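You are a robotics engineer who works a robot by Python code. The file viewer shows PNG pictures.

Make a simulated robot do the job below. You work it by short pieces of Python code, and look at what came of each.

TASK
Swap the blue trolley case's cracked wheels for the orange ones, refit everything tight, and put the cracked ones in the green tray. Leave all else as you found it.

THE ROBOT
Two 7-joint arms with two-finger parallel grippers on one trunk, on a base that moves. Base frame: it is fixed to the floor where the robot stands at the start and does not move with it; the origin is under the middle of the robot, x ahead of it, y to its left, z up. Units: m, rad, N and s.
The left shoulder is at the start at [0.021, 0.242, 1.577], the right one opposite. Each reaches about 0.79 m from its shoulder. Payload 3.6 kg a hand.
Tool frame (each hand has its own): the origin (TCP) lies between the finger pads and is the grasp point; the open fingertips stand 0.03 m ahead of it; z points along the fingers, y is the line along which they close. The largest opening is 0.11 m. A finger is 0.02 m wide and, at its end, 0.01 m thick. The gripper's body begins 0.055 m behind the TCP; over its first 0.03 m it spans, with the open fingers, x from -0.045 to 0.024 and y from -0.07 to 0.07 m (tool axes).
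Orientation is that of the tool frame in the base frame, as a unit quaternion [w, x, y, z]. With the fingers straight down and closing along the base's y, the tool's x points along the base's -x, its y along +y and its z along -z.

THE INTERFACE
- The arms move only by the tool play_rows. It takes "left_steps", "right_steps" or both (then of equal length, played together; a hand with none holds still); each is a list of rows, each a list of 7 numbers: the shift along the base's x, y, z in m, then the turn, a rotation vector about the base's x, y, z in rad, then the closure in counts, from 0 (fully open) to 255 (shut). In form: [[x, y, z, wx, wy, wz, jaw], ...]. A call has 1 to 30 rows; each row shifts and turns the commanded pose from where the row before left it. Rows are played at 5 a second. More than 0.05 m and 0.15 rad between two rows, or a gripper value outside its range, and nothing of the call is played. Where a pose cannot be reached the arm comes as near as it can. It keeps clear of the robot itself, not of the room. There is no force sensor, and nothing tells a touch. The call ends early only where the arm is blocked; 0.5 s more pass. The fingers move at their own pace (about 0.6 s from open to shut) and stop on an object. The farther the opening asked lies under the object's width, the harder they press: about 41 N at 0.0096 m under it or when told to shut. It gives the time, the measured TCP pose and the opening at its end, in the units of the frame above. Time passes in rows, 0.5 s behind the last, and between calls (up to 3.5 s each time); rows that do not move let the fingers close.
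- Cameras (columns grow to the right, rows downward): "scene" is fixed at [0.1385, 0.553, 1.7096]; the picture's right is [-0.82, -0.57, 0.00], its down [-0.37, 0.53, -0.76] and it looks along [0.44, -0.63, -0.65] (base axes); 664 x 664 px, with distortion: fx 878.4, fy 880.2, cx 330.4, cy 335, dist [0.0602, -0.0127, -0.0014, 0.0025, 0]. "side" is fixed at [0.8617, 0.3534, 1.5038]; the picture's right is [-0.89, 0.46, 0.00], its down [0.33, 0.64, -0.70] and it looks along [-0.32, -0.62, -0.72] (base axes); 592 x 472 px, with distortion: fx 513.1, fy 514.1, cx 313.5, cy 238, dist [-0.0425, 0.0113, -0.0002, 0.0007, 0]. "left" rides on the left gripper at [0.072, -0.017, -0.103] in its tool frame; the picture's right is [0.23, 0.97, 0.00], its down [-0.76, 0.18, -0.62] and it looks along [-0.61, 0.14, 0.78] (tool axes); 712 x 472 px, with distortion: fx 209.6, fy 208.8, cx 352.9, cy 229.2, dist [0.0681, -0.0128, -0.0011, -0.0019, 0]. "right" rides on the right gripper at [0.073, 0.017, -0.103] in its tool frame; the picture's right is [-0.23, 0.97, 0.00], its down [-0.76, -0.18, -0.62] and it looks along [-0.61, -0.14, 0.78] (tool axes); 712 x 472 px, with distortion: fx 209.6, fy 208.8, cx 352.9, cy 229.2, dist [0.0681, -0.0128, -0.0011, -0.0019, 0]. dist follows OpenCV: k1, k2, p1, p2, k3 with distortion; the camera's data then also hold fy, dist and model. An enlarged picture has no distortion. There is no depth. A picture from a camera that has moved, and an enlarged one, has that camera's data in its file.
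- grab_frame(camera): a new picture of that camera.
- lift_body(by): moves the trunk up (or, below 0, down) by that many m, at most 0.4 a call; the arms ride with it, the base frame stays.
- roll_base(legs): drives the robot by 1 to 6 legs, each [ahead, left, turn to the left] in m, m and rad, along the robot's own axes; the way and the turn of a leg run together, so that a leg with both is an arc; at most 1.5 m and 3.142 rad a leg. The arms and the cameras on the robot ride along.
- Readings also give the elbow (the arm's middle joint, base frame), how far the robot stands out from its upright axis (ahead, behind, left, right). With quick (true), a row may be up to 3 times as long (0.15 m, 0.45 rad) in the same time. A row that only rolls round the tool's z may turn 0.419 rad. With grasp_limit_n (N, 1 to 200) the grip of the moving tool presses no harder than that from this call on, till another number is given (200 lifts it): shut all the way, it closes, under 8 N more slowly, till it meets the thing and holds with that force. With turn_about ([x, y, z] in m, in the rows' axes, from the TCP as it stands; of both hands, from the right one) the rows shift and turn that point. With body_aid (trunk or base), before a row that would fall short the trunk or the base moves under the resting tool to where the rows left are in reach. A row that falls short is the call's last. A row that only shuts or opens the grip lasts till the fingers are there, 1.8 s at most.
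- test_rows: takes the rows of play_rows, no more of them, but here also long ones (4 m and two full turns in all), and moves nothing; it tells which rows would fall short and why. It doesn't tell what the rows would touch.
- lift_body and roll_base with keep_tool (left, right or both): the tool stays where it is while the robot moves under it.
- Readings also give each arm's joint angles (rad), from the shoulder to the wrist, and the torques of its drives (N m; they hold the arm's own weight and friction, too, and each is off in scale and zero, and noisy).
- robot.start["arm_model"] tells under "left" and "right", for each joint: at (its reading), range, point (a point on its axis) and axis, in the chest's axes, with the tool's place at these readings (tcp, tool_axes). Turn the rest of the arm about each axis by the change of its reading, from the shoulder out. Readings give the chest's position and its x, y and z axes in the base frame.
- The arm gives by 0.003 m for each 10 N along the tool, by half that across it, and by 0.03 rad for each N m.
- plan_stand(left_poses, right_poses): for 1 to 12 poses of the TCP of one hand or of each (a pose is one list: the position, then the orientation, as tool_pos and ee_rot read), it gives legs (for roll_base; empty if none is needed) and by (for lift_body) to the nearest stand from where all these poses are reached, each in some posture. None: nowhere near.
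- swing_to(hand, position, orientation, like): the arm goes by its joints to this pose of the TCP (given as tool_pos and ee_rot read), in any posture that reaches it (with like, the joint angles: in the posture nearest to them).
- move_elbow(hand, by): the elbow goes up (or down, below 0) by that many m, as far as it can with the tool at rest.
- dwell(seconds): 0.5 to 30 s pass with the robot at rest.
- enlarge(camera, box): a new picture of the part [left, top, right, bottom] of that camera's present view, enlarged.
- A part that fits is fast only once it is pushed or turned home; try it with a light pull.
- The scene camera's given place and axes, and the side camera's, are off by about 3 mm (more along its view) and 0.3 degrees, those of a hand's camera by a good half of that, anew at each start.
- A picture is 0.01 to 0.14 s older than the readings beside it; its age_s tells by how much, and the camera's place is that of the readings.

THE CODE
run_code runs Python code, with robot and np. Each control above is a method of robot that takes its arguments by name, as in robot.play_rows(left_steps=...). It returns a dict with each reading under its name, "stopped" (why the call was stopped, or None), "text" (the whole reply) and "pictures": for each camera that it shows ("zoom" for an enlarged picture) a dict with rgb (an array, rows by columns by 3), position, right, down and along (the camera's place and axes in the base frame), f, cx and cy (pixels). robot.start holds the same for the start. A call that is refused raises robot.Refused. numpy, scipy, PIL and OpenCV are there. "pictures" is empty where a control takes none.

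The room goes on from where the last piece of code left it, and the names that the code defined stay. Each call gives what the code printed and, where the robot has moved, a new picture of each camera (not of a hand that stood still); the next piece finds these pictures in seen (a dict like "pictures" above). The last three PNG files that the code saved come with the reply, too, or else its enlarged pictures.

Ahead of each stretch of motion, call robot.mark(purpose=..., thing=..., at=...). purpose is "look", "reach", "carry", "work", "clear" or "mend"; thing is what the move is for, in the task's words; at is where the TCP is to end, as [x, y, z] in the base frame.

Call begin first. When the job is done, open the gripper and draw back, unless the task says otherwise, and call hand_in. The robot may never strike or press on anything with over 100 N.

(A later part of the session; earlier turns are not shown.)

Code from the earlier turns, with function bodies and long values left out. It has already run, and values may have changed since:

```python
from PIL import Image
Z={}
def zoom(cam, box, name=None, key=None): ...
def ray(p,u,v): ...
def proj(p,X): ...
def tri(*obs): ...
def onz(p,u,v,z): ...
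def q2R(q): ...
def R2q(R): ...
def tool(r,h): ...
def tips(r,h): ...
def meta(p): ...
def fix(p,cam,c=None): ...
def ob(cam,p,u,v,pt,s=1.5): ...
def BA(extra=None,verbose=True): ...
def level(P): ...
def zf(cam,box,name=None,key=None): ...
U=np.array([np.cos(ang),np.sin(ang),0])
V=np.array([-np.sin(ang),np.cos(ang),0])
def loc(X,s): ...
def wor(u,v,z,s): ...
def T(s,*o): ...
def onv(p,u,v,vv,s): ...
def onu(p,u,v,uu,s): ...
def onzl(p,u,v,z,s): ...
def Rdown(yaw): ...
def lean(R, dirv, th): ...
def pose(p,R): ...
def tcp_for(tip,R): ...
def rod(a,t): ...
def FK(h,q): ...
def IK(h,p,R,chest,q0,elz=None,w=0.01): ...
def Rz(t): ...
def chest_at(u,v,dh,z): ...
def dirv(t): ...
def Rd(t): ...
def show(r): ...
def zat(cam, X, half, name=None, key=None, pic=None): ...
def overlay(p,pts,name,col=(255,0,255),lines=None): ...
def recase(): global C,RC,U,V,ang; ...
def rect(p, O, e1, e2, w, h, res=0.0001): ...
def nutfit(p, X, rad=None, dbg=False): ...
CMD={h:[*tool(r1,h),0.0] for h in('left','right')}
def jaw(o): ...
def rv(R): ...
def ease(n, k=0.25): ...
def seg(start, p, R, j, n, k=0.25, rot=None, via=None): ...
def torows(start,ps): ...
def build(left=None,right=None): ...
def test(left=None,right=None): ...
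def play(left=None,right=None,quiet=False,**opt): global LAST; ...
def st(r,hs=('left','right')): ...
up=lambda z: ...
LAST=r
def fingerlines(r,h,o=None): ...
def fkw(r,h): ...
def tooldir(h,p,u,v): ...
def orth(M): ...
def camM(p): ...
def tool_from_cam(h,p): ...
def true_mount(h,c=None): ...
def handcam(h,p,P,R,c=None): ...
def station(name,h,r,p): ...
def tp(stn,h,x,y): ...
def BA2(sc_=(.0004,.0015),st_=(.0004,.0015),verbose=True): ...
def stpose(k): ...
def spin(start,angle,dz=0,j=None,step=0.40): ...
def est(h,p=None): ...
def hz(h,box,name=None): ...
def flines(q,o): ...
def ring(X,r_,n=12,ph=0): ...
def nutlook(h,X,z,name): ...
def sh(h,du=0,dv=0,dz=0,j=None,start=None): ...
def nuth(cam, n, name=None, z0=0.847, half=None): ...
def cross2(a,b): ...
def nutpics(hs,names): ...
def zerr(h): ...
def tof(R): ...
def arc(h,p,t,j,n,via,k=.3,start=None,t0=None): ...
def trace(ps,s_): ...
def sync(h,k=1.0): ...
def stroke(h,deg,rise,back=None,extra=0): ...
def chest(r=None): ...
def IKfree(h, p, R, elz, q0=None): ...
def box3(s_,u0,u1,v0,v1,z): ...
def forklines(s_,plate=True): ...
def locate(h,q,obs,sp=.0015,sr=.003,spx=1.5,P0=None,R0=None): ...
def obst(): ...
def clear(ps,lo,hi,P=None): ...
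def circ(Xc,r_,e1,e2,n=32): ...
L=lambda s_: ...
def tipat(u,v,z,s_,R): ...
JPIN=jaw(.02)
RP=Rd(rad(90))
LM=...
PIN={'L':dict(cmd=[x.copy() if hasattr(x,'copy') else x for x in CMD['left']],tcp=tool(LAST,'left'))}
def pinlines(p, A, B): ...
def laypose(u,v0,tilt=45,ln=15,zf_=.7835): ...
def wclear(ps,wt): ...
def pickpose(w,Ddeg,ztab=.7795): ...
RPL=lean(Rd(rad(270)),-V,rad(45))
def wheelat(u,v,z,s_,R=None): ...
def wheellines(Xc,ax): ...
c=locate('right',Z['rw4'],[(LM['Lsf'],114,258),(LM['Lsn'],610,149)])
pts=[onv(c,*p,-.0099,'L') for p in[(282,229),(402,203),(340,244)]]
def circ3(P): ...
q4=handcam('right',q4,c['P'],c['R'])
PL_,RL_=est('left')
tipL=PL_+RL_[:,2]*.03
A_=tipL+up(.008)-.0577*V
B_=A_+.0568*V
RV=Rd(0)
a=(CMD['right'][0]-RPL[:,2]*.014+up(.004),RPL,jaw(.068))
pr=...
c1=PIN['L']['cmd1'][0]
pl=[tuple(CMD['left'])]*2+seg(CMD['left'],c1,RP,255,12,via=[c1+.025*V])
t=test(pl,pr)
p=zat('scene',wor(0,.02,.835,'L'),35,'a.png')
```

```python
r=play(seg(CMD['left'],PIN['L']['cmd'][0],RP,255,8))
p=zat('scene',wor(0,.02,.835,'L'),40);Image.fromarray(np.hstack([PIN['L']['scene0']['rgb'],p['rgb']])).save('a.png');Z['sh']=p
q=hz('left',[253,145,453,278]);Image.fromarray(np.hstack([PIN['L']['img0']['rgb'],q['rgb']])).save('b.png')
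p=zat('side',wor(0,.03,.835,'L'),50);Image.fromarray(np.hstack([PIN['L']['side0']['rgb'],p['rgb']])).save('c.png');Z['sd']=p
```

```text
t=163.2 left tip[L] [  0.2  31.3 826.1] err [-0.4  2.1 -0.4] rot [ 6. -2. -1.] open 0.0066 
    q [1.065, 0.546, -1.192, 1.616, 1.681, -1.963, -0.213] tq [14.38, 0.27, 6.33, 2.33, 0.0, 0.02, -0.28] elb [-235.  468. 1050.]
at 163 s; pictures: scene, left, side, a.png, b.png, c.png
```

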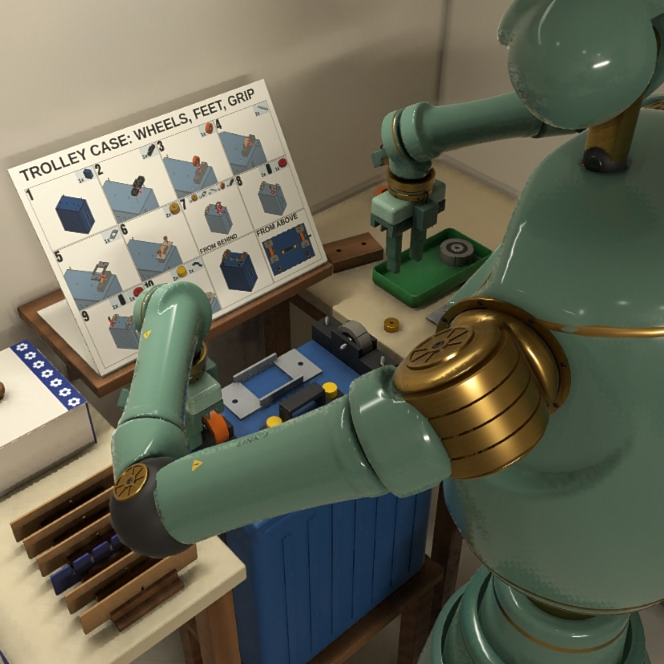

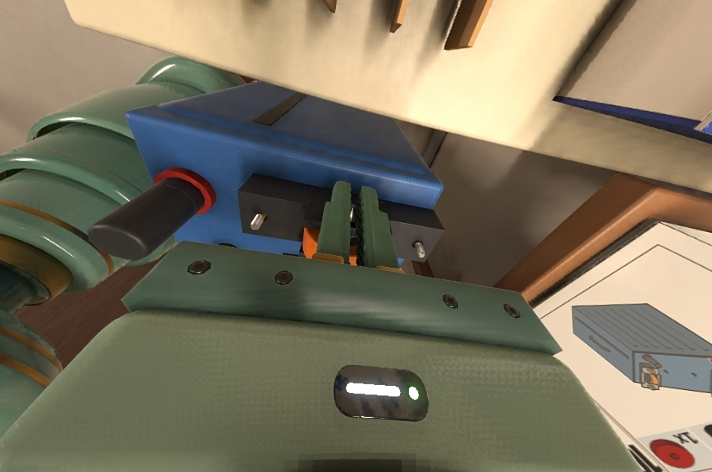

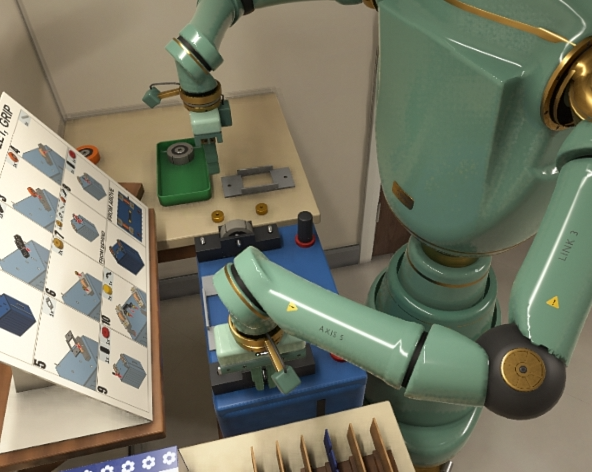

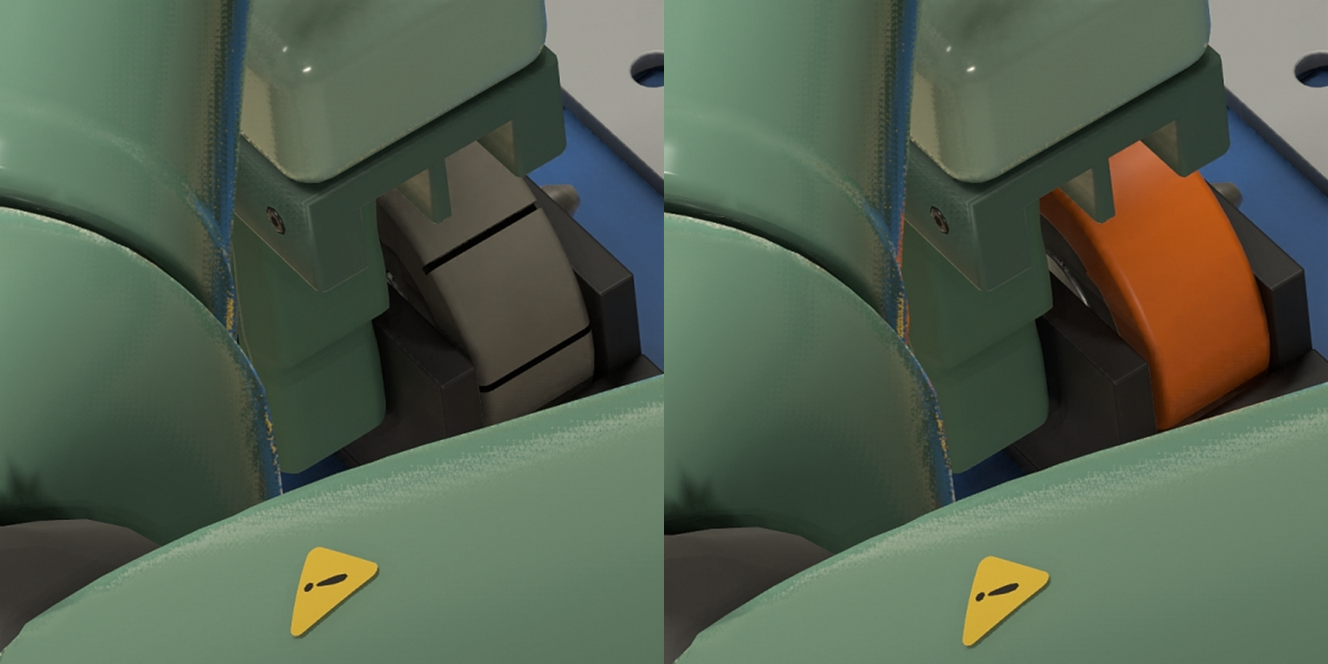

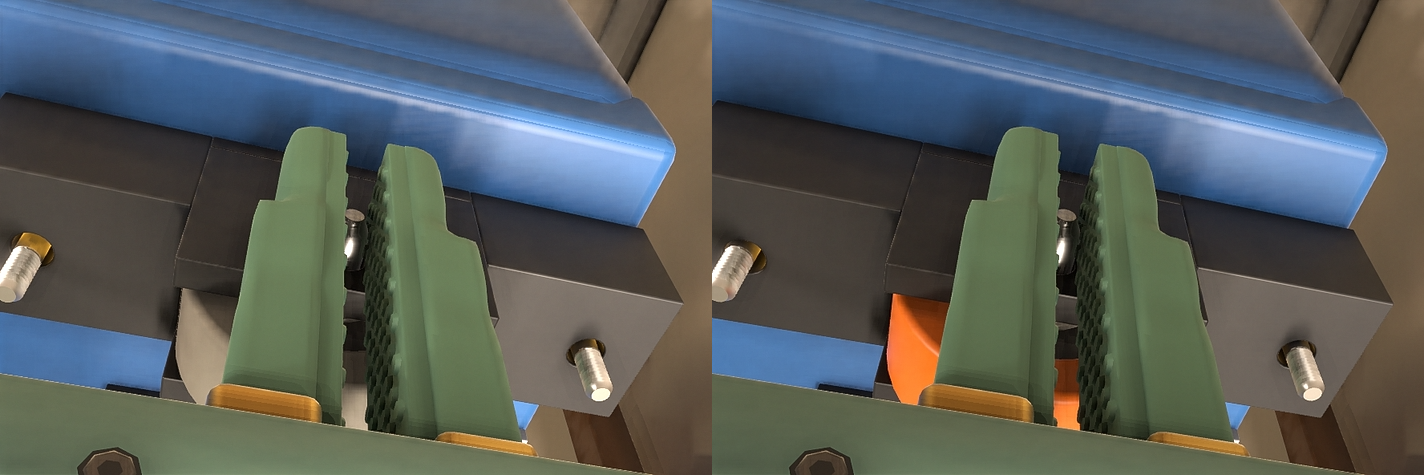

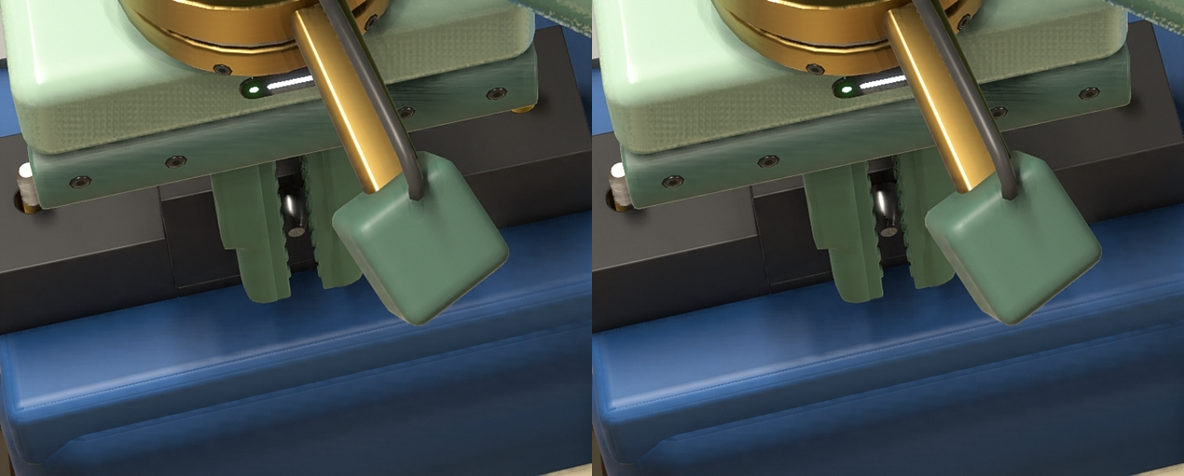

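```python
Z['fR']=zat('side',wor(0,0,.835,'R'),49,'a.png');Z['fRs']=zat('scene',wor(0,0,.835,'R'),50,'b.png');Z['fRr']=hz('right',[175,110,325,260],'c.png')
```

```text
at 163 s; pictures: a.png, b.png, c.png
```

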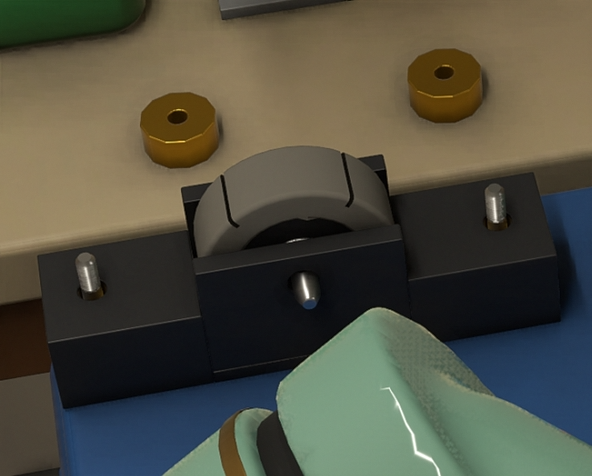

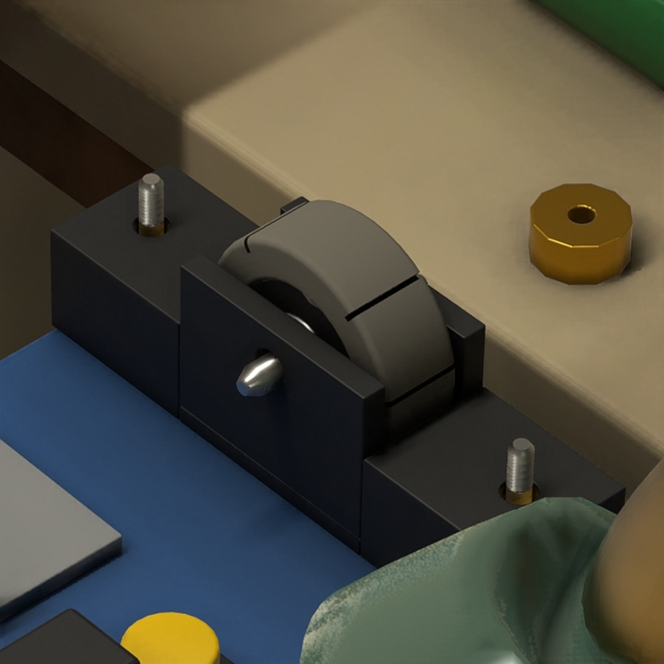

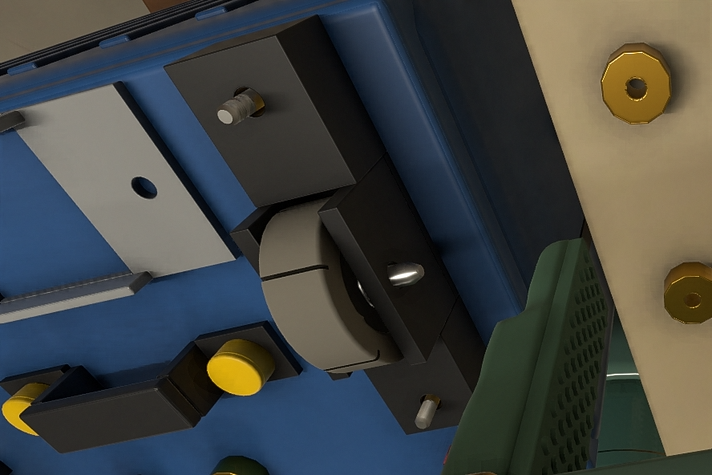

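```python
a_,b_=Z['fR'],Z['fRs']
for n,p1,p2 in[('Rsf',(85,257),(151,178)),('Rsn',(495,188),(521,443)),('Rpin',(310,304),(243,388)),('Rb1',(49,339),(51,232)),('Rb2',(38,254),(168,165)),('Rk1',(195,274),(182,268)),('Rk2',(402,238),(363,397))]:
    LM[n],e=tri((a_,*p1),(b_,*p2));print(n,(loc(LM[n],'R')*1000).round(1),e)
a=sh('left',j=jaw(.016));a2=sh('left',dv=3,dz=10,start=a)
g=tipat(-.0002,.0325,.8267,'R',RP)+.0005*U
pl=[a,a2]+seg(a2,g+up(.02),RP,JPIN,17,k=.25,via=[a2[0]+up(.075)+.004*V,wor(0,.22,.945,'R'),wor(0,.05,.935,'R'),g+up(.075),g+up(.05)])
pl+=seg(pl[-1],g,RP,JPIN,4)
trace(pl,'R');print(clear(pl,[-.011,-.025,-.02],[.011,.025,.03]));t=test(pl)
```

```text
Rsf [ 62.2   0.4 842.1] [0.01, 0.01]
Rsn [-61.9   0.5 842.5] [0.09, 0.09]
Rpin [ -0.6  28.1 834.4] [0.04, 0.04]
Rb1 [ 76.4  18.9 827.9] [0.81, 0.81]
Rb2 [ 76.8 -18.1 827.7] [0.53, 0.53]
Rk1 [ 31.1  18.3 844.7] [0.32, 0.32]
Rk2 [-30.6  19.3 846.6] [0.06, 0.06]
[  1 300 826] [  1 303 836] [  1 302 848] [  1 298 862] [  1 288 876] [  0 267 889] [  0 236 898] [  0 200 903] [  0 163 904] [  0 128 904] [  0  97 901] [  0  72 897] [  0  54 891] [  0  42 884] [  0  36 875] [  0  33 866] [  0  33 858] [  0  33 852] [  0  33 847] [  0  33 843] [  0  33 837] [  0  33 831] [  0  33 827] 
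[0, 0, 2, 5, 11, 24, 35, 61, 73, 72, 70, 59, 41, 28, 17, 11, 10, 6, 2, 2, 0, 0, 0]
left_steps 23 max step 0.037 0.0
every row is in reach
at 163 s; pictures: scene, side
```

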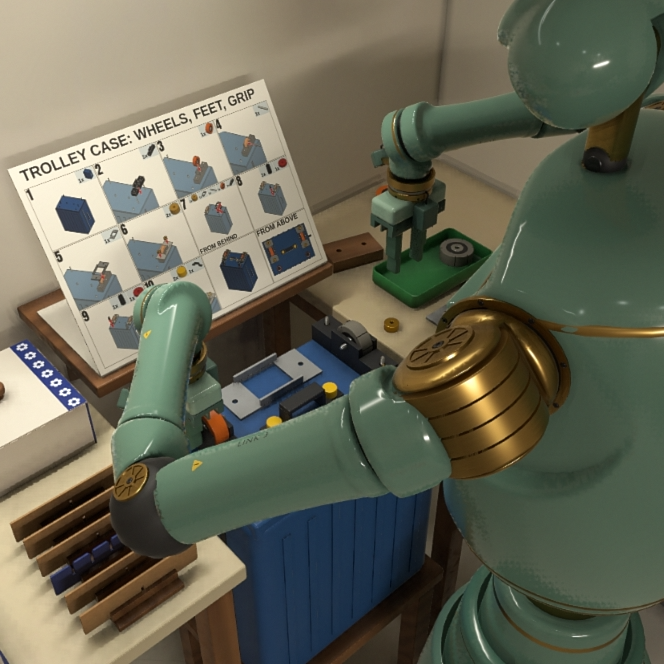

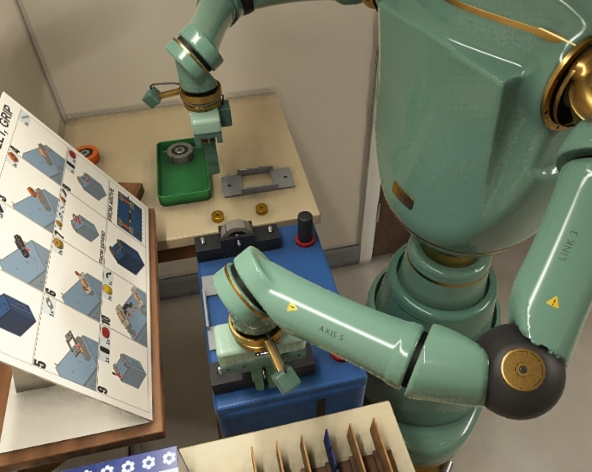

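```python
robot.mark(purpose='reach',thing="the right wheel's axle pin",at=list(map(float,g)))
r=play(pl)
q=hz('left',[253,145,453,278]);Z['lp2']=q
Image.fromarray(np.hstack([Z['lp']['rgb'],q['rgb']])).save('a.png')
zat('side',wor(0,0,.835,'L'),49,'b.png','fL2');zat('scene',wor(0,.01,.835,'R'),50,'c.png')
```

```text
t=168.5 left tip[R] [  0.1  32.9 827. ] err [-0.1  0.3  0.3] rot [2. 6. 1.] open 0.0192 
    q [1.159, -0.126, -1.422, 1.257, 1.635, -1.953, 0.159] tq [12.73, -4.77, 5.24, 2.72, -0.12, 0.03, -0.21] elb [-156.  274. 1058.]
at 169 s; pictures: scene, left, side, a.png, b.png, c.png
```

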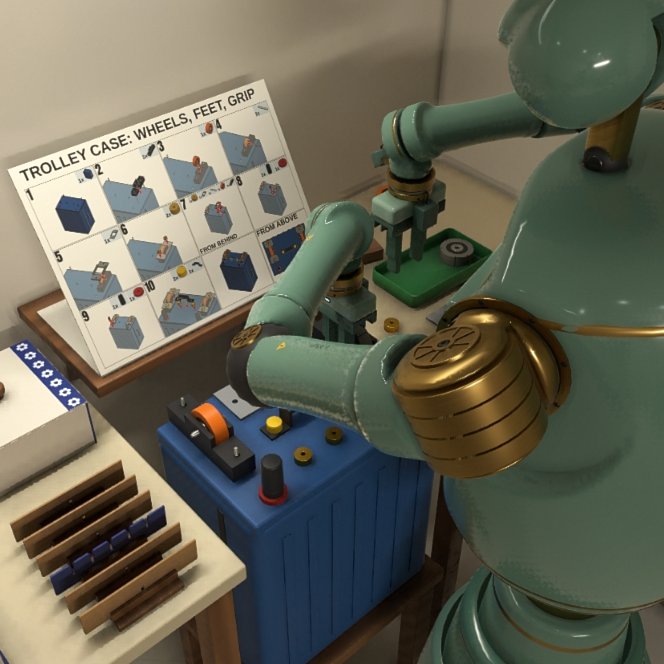

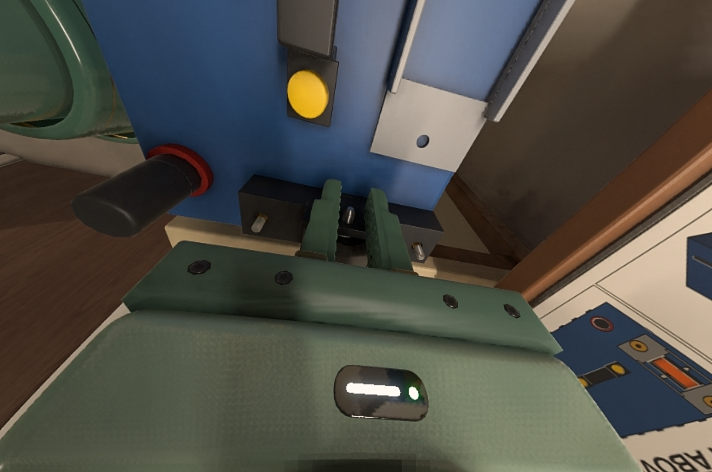

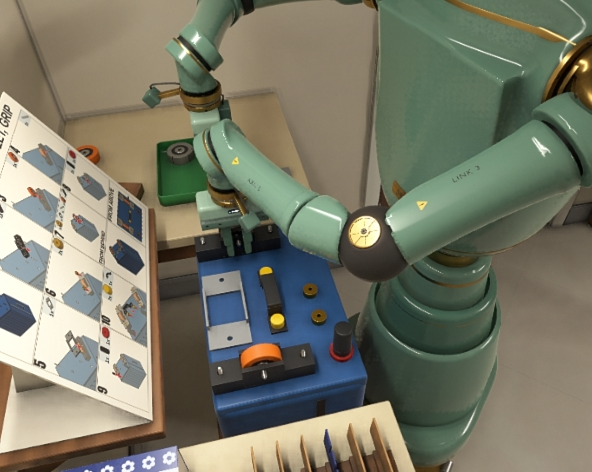

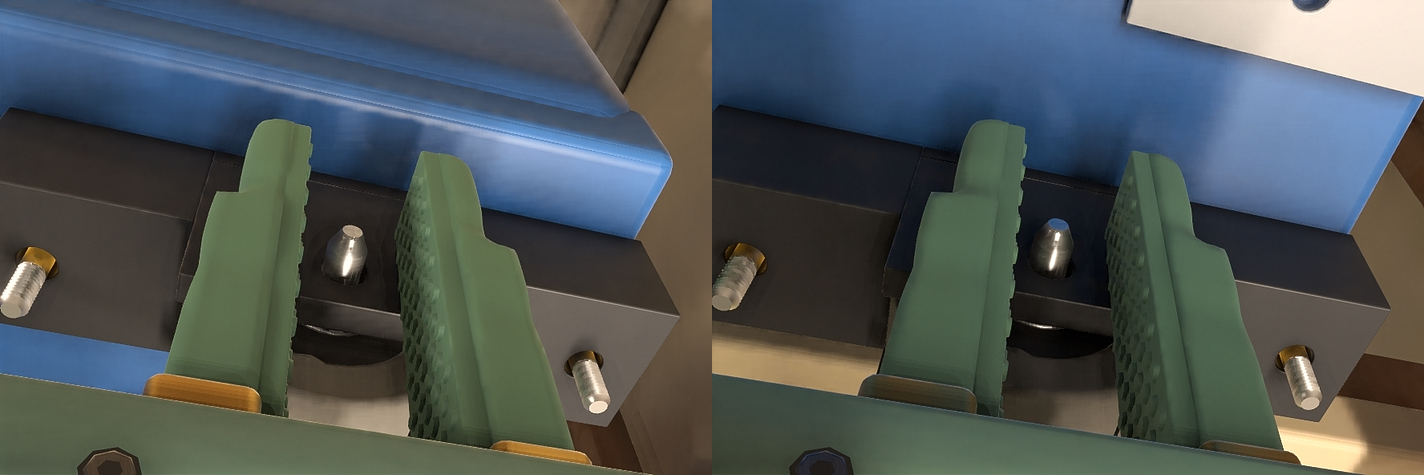

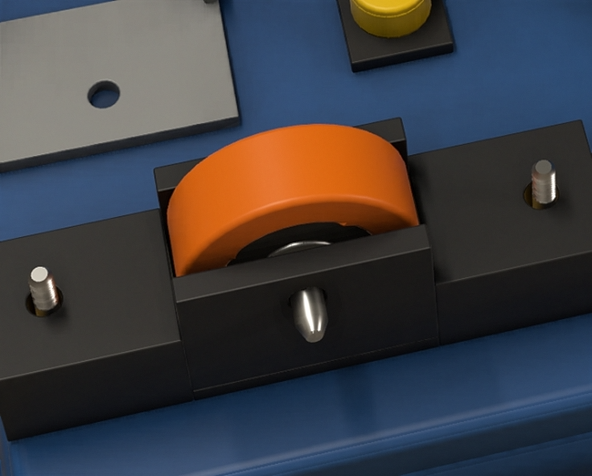

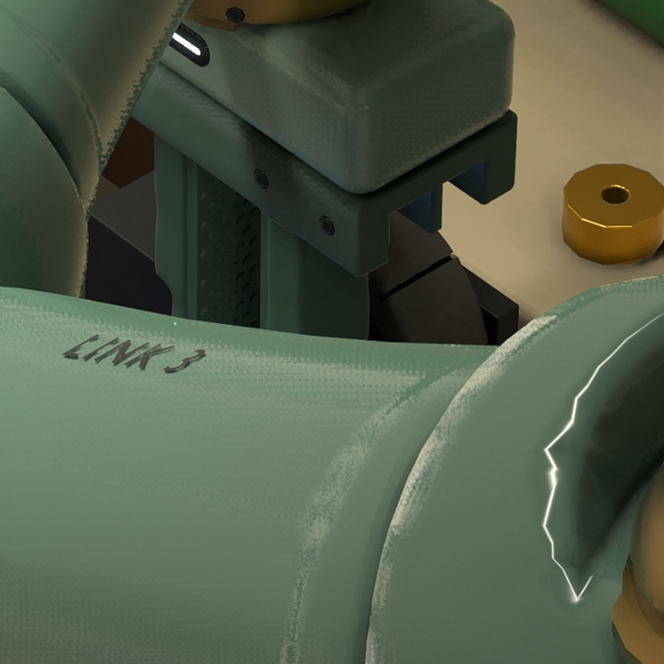

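```python
robot.mark(purpose='work',thing="draw the right axle pin",at=list(map(float,tipat(0,.083,.8265,'R',RP))))
a=sh('left',-1.0,-3.0)
r=play([sh('left',-.7,-2.0),a,a,(a[0],a[1],255)])
PIN['R']=dict(cmd=[CMD['left'][0].copy(),CMD['left'][1].copy(),255],tcp=tool(LAST,'left'))
PIN['R']['img0']=hz('left',[253,145,453,278]);PIN['R']['side0']=zat('side',wor(0,.03,.835,'R'),45);PIN['R']['r0']=hz('right',[175,130,325,230])
Image.fromarray(np.hstack([PIN['L']['img0']['rgb'],PIN['R']['img0']['rgb']])).save('a.png')
Image.fromarray(PIN['R']['side0']['rgb']).save('b.png');Image.fromarray(PIN['R']['r0']['rgb']).save('c.png')
```

```text
t=169.7 left tip[R] [ -2.1  29.7 826.4] err [-1.2  0.2 -0.3] rot [2. 6. 1.] open 0.0067 
    q [1.159, -0.133, -1.426, 1.255, 1.637, -1.953, 0.166] tq [13.67, -4.94, 5.56, 2.87, 0.01, -0.05, -0.24] elb [-154.  273. 1055.]
at 170 s; pictures: scene, left, side, a.png, b.png, c.png
```

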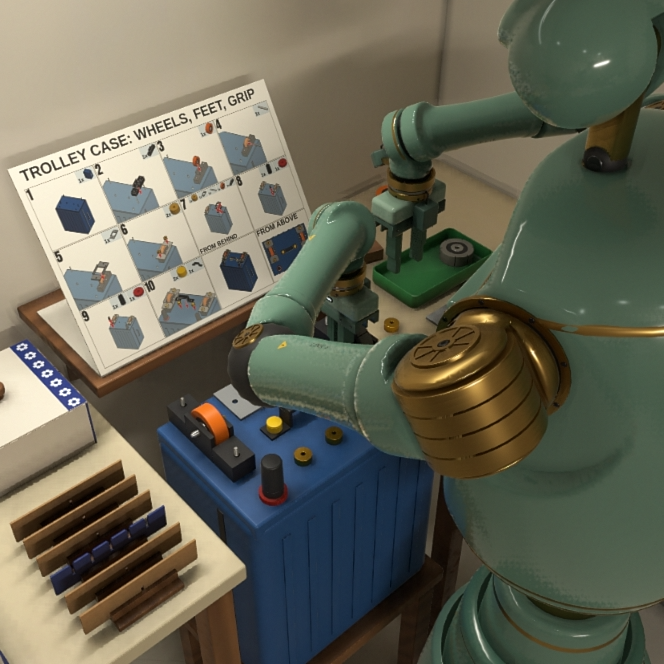

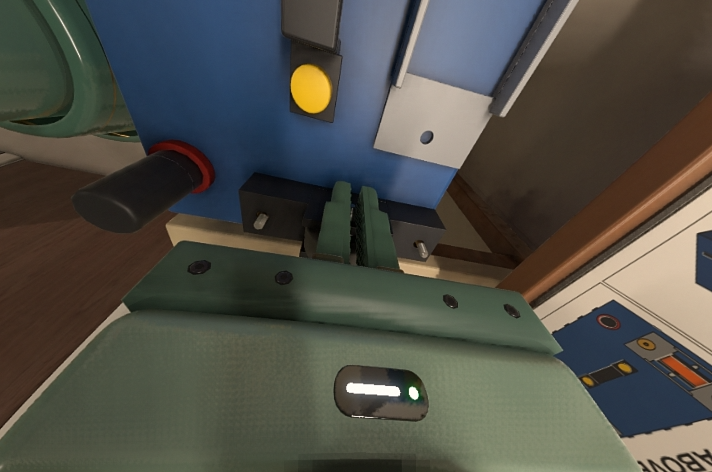

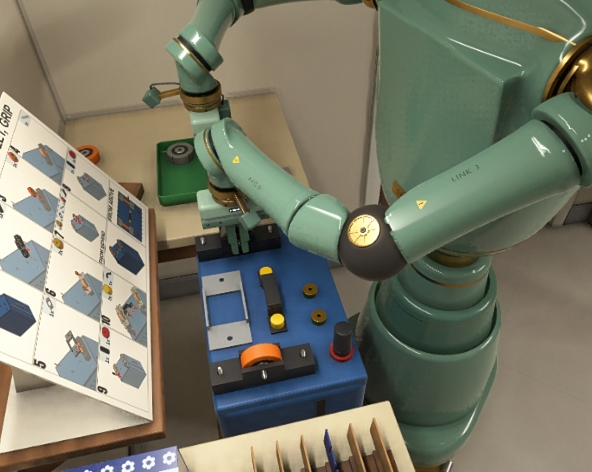

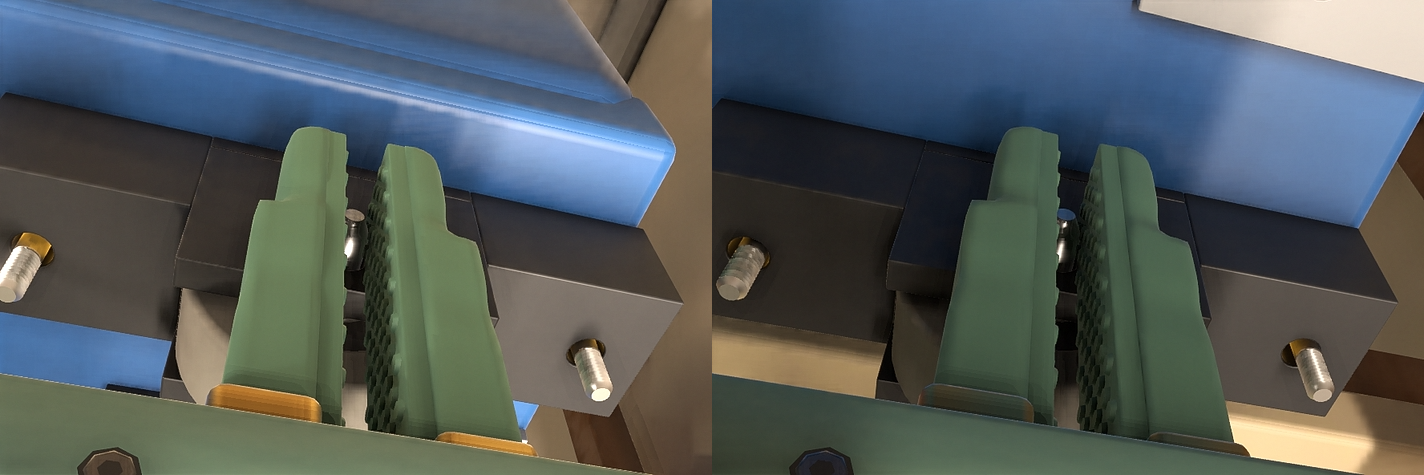

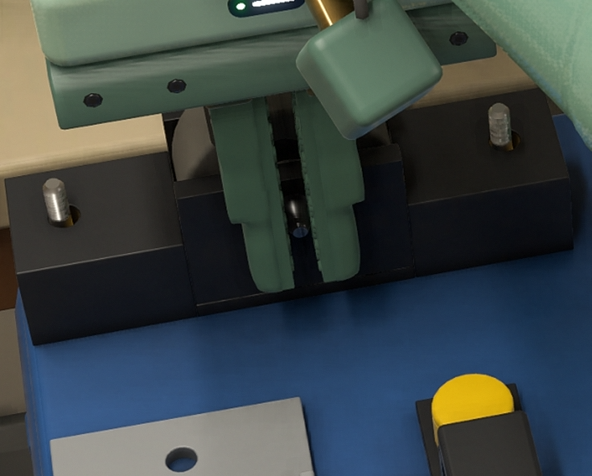

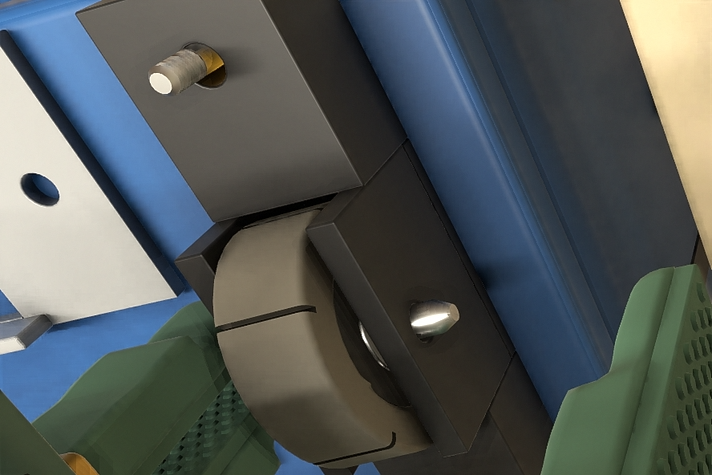

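```python
r=play(seg(CMD['left'],CMD['left'][0]+.053*V,RP,255,11))
PIN['R']['cmd1']=[CMD['left'][0].copy(),CMD['left'][1].copy(),255]
PIN['R']['img1']=hz('left',[253,145,453,278],'a.png');PIN['R']['side1']=zat('side',wor(0,.05,.835,'R'),50,'b.png');PIN['R']['r1']=hz('right',[135,140,285,240],'c.png')
```

```text
t=172.2 left tip[R] [ -0.2  83.3 827.1] err [0.7 0.7 0.4] rot [2. 6. 1.] open 0.0067 
    q [1.161, 0.03, -1.41, 1.4, 1.663, -1.965, 0.147] tq [13.34, -4.18, 6.07, 2.36, 0.06, -0.02, -0.26] elb [-160.  323. 1054.]
at 172 s; pictures: scene, left, side, a.png, b.png, c.png
```

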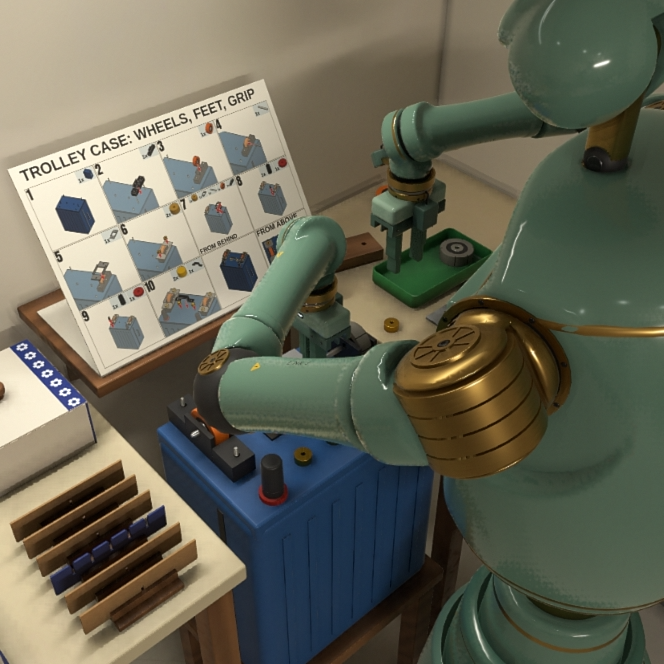

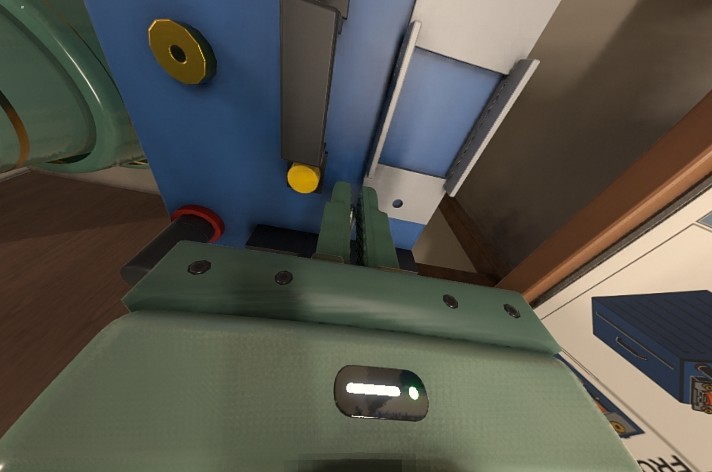

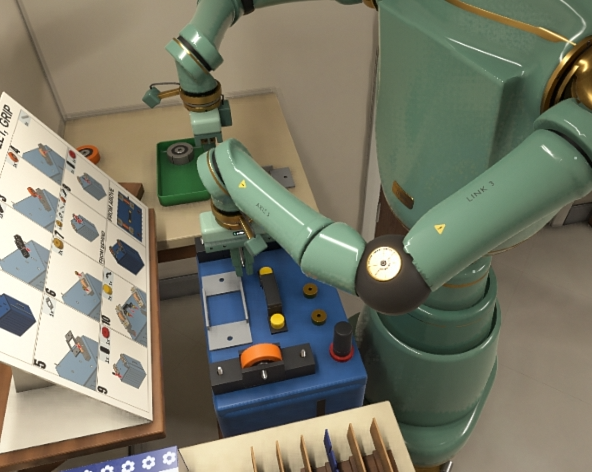

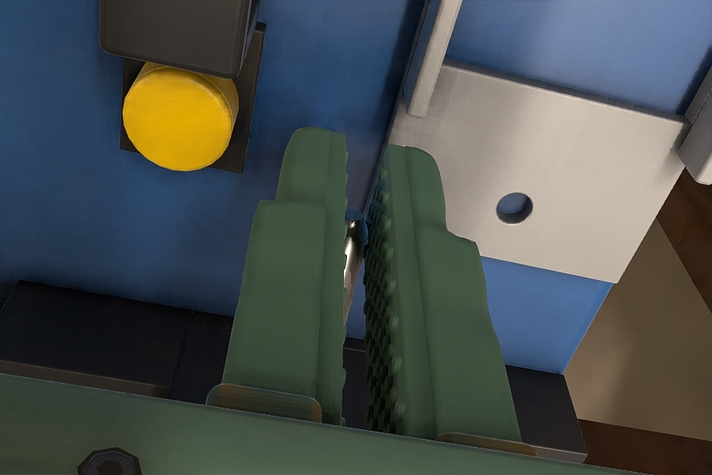

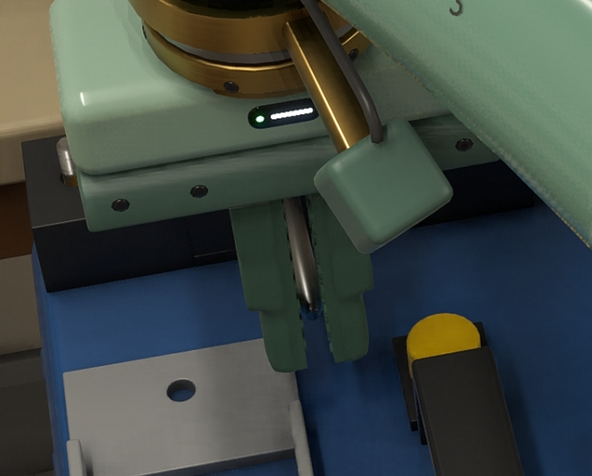

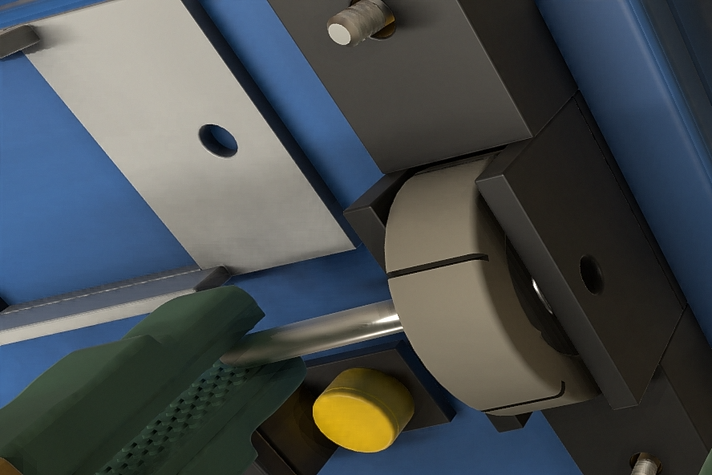

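```python
sync('right',.3)
pl=seg(CMD['left'],CMD['left'][0]+.072*V+up(.018),RP,255,8)
g=tipat(-.001,.0005,.850,'R',RV)
pr=seg(CMD['right'],g+up(.012),RV,jaw(.038),12,via=[tipat(0.005,-.04,.905,'R',RV),g+up(.05),g+up(.035)])
pr+=seg(pr[-1],g,RV,jaw(.038),3)
trace(pr,'R');t=test(pl,pr)
if 'every row' in t['text']:
    robot.mark(purpose='reach',thing="the cracked right wheel",at=list(map(float,g)))
    r=play(pl,pr)
    q=hz('right',[265,130,445,250]);Z['ro']=q;overlay(q,[],'a.png',lines=forklines('R',False)+flines(q,LAST['right_opening']))
    zat('scene',wor(0,.0,.845,'R'),45,'b.png')
```

```text
[  18 -111  905] [ 14 -91 905] [ 10 -68 904] [  7 -47 902] [  4 -30 899] [  2 -17 895] [  0  -9 891] [  0  -4 885] [ -1  -1 878] [ -1   0 871] [ -1   0 866] [ -1   0 862] [ -1   0 858] [ -1   0 854] [ -1   0 850] 
left_steps 15 max step 0.0112 0.0
right_steps 15 max step 0.0235 0.0
every row is in reach
t=175.5 left tip[L] [  -1.  -115.9  844.4] err [ 0.  -0.1 -0.3] rot [2. 6. 1.] open 0.0067 
    q [1.196, 0.234, -1.379, 1.567, 1.744, -1.998, 0.12] tq [14.2, -2.33, 6.41, 2.29, -0.01, -0.06, -0.25] elb [-171.  391. 1064.]
t=175.5 right tip[R] [ -0.6   0.6 850.7] err [0.4 0.2 0.7] rot [-4. -2. -1.] open 0.0377 
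    q [1.143, 0.607, -1.356, 1.936, 1.763, -1.988, -0.974] tq [13.08, 1.43, 5.91, 3.16, -0.05, 0.04, -0.1] elb [ -46. -286. 1069.]
at 176 s; pictures: scene, right, left, side, a.png, b.png
```

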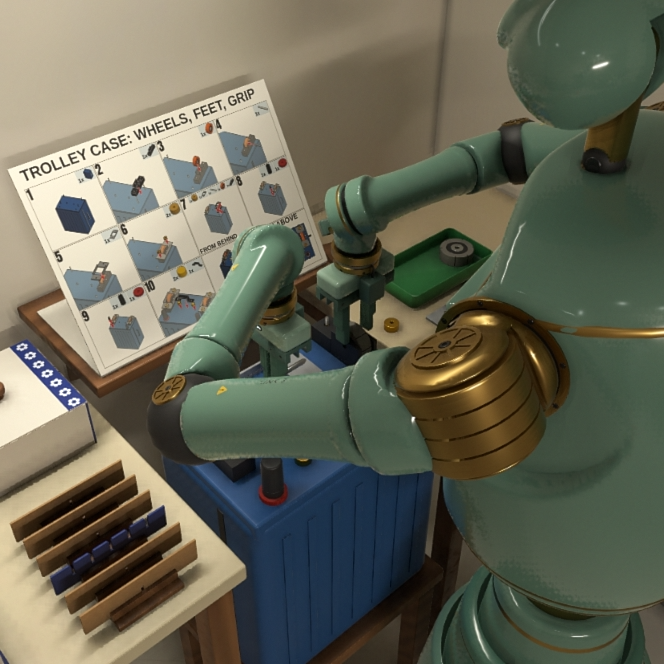

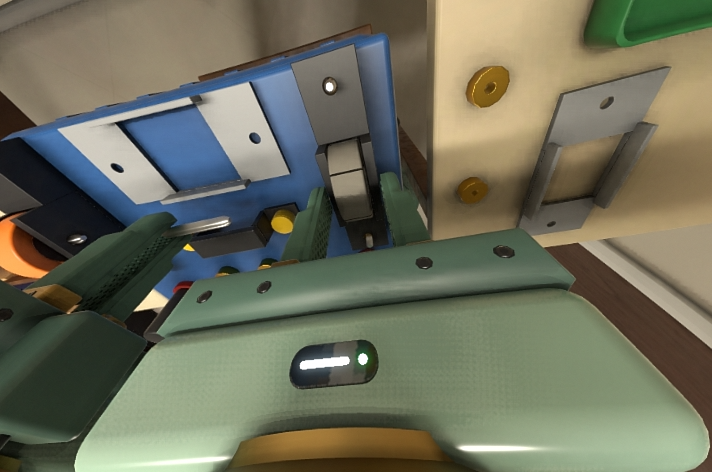

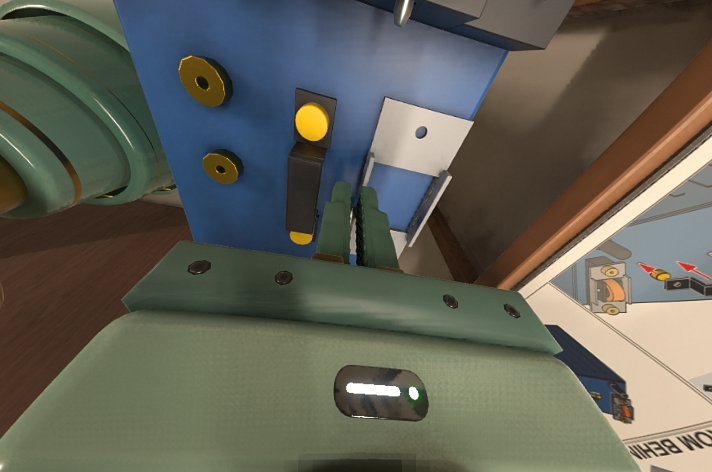

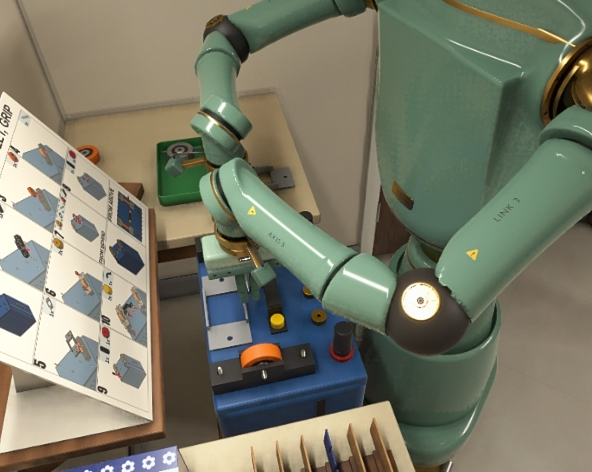

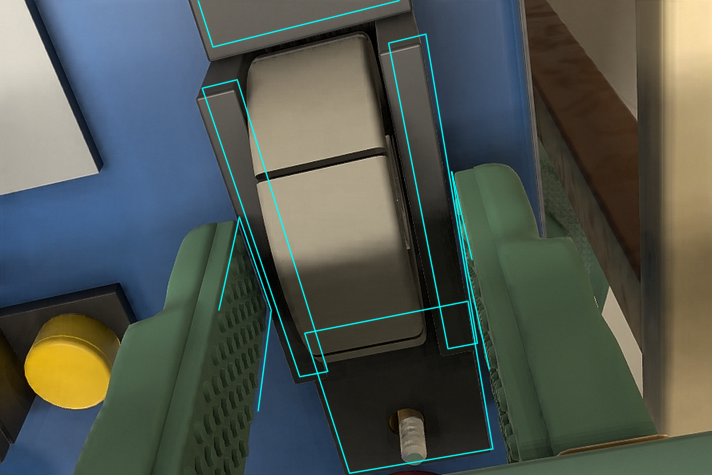

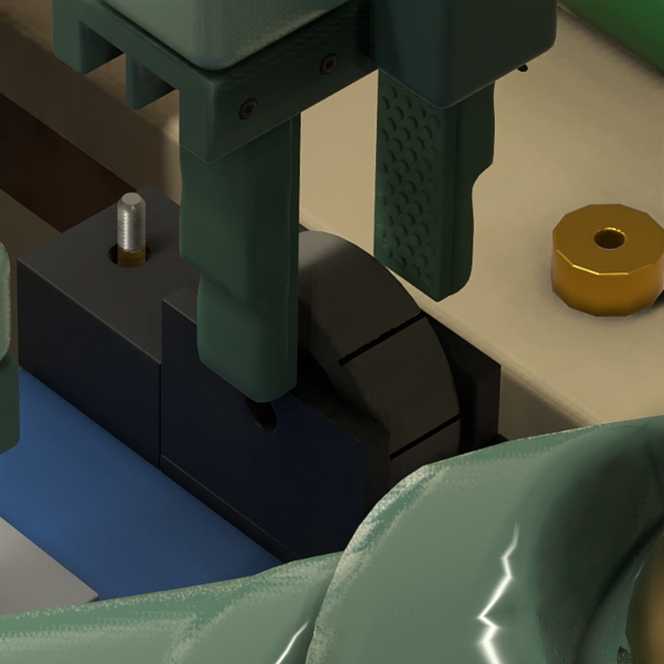

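```python
p=zat('scene',wor(.088,-.3,.80,'R'),50,'a.png');sc=fix(seen['scene'],'scene');print(onzl(sc,457,247,.803,'R'))
a=sh('right',dv=.8);WT=RV.T@(wor(-.001,.0013,.8335,'R')-a[0]);print(WT)
pL,RL=laypose(.088,-.268,45,0,.7805)
pr=[a,(a[0],RV,255)];pr+=seg(pr[-1],a[0]+up(.048),RV,255,5,k=.15)
pr+=seg(pr[-1],pL+up(.015),RL,255,18,via=[pr[-1][0]+up(.035),wor(.06,-.15,.97,'R'),pL+up(.10),pL+up(.055)],k=.25)
pr+=seg(pr[-1],pL+up(.0005),RL,255,3)
trace(pr,'R');print(clear(pr,[-.045,-.075,-.12],[.025,.075,-.05]));t=test(None,pr)
# lower finger and gripper body against the tray's rim at the release
for pt in[(0,-.035,.03),(0,-.040,.01),(0,-.045,-.045),(0,-.07,-.055),(0,.035,.03)]: print((loc(pL+RL@np.array(pt),'R')*1000).round())
```

```text
[  90.8 -335.8  803. ]
[0.     0.     0.0465]
[ -1   1 850] [ -1   1 850] [ -1   1 858] [ -1   1 869] [ -1   1 879] [ -1   1 890] [ -1   1 898] [ -1   0 902] [  1  -5 908] [  5 -16 914] [ 12 -34 919] [ 21 -60 923] [ 32 -88 925] [  43 -117  924] [  53 -144  921] [  63 -169  916] [  70 -190  909] [  77 -208  900] [  82 -221  890] [  85 -231  879] [  87 -237  866] [  88 -240  856] [  88 -241  847] [  88 -242  840] [  88 -243  836] [  88 -243  831] [  88 -243  826] [  88 -243  821] 
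[65, 65, 73, 84, 94, 105, 113, 117, 122, 126, 128, 125, 121, 115, 113, 103, 89, 76, 66, 59, 52, 43, 35, 29, 24, 22, 20, 18]
right_steps 28 max step 0.0292 0.053
every row is in reach
[  88. -218.  796.]
[  88. -200.  807.]
[  88. -158.  842.]
[  88. -133.  831.]
[  88. -267.  846.]
at 176 s; pictures: scene, side, a.png
```

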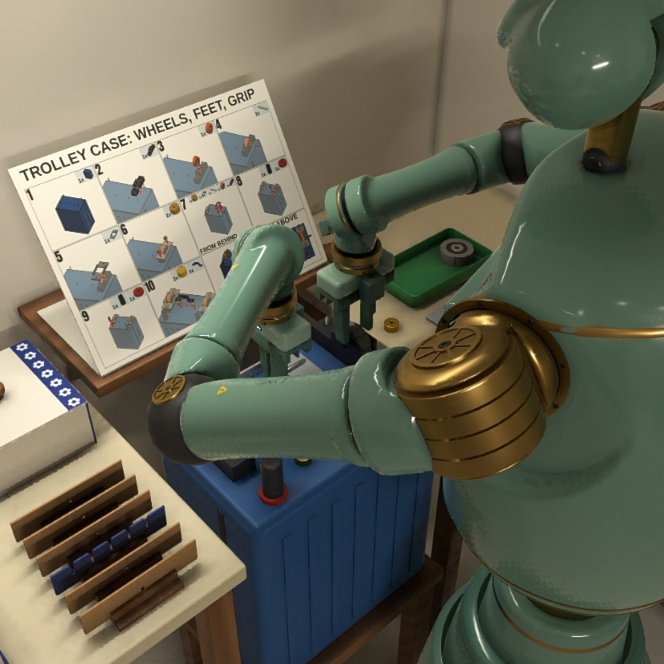

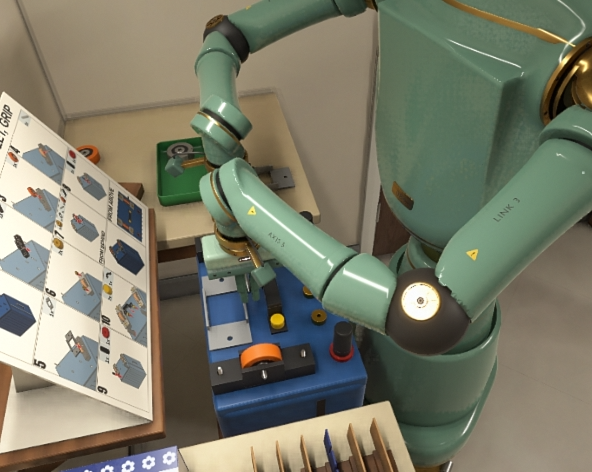

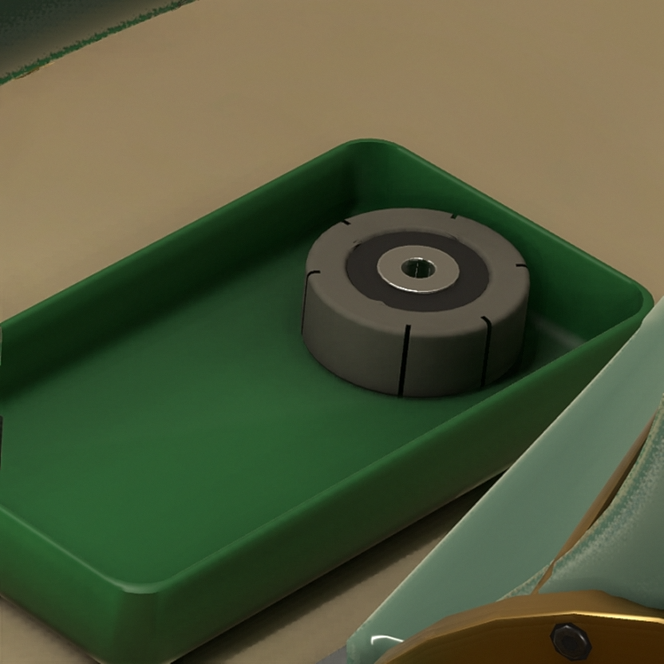

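```python
pL,RL=laypose(.086,-.270,45,18,.7805)
pr=[a,(a[0],RV,255)];pr+=seg(pr[-1],a[0]+up(.048),RV,255,5,k=.15)
pr+=seg(pr[-1],pL+up(.015),RL,255,18,via=[pr[-1][0]+up(.035),wor(.06,-.15,.97,'R'),pL+up(.10),pL+up(.055)],k=.25)
pr+=seg(pr[-1],pL+up(.0005),RL,255,3)
print(clear(pr,[-.045,-.075,-.22],[.045,.075,-.05]));t=test(None,pr)
for pt in[(-.01,-.035,.03),(-.01,-.040,.01),(-.02,-.045,-.045),(-.025,-.07,-.055),(-.045,-.03,-.055)]: print((loc(pL+RL@np.array(pt),'R')*1000).round())
if 'every row' in t['text']:
    robot.mark(purpose='carry',thing="the cracked right wheel to the green tray",at=list(map(float,pr[-1][0])))
    r=play(None,pr)
    zat('scene',wor(.088,-.27,.81,'R'),70,'c.png')
```

```text
[65, 65, 73, 84, 94, 105, 113, 117, 122, 126, 127, 123, 118, 112, 109, 107, 94, 83, 73, 65, 59, 54, 51, 49, 48, 48, 48, 48]
right_steps 28 max step 0.029 0.057
every row is in reach
[  71. -223.  793.]
[  65. -206.  803.]
[  39. -167.  834.]
[  31. -144.  822.]
[  12. -177.  846.]
t=181.6 right tip[R] [  82.3 -245.2  823.6] err [1.3 0.2 2.6] rot [-10. -11.  -3.] open 0.0213 
    q [1.168, 0.826, -1.688, 1.822, 1.496, -2.416, -0.97] tq [10.04, 1.77, 4.1, 2.44, -0.04, 0.05, 0.01] elb [ -66. -350. 1089.]
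at 182 s; pictures: scene, right, side, c.png
```

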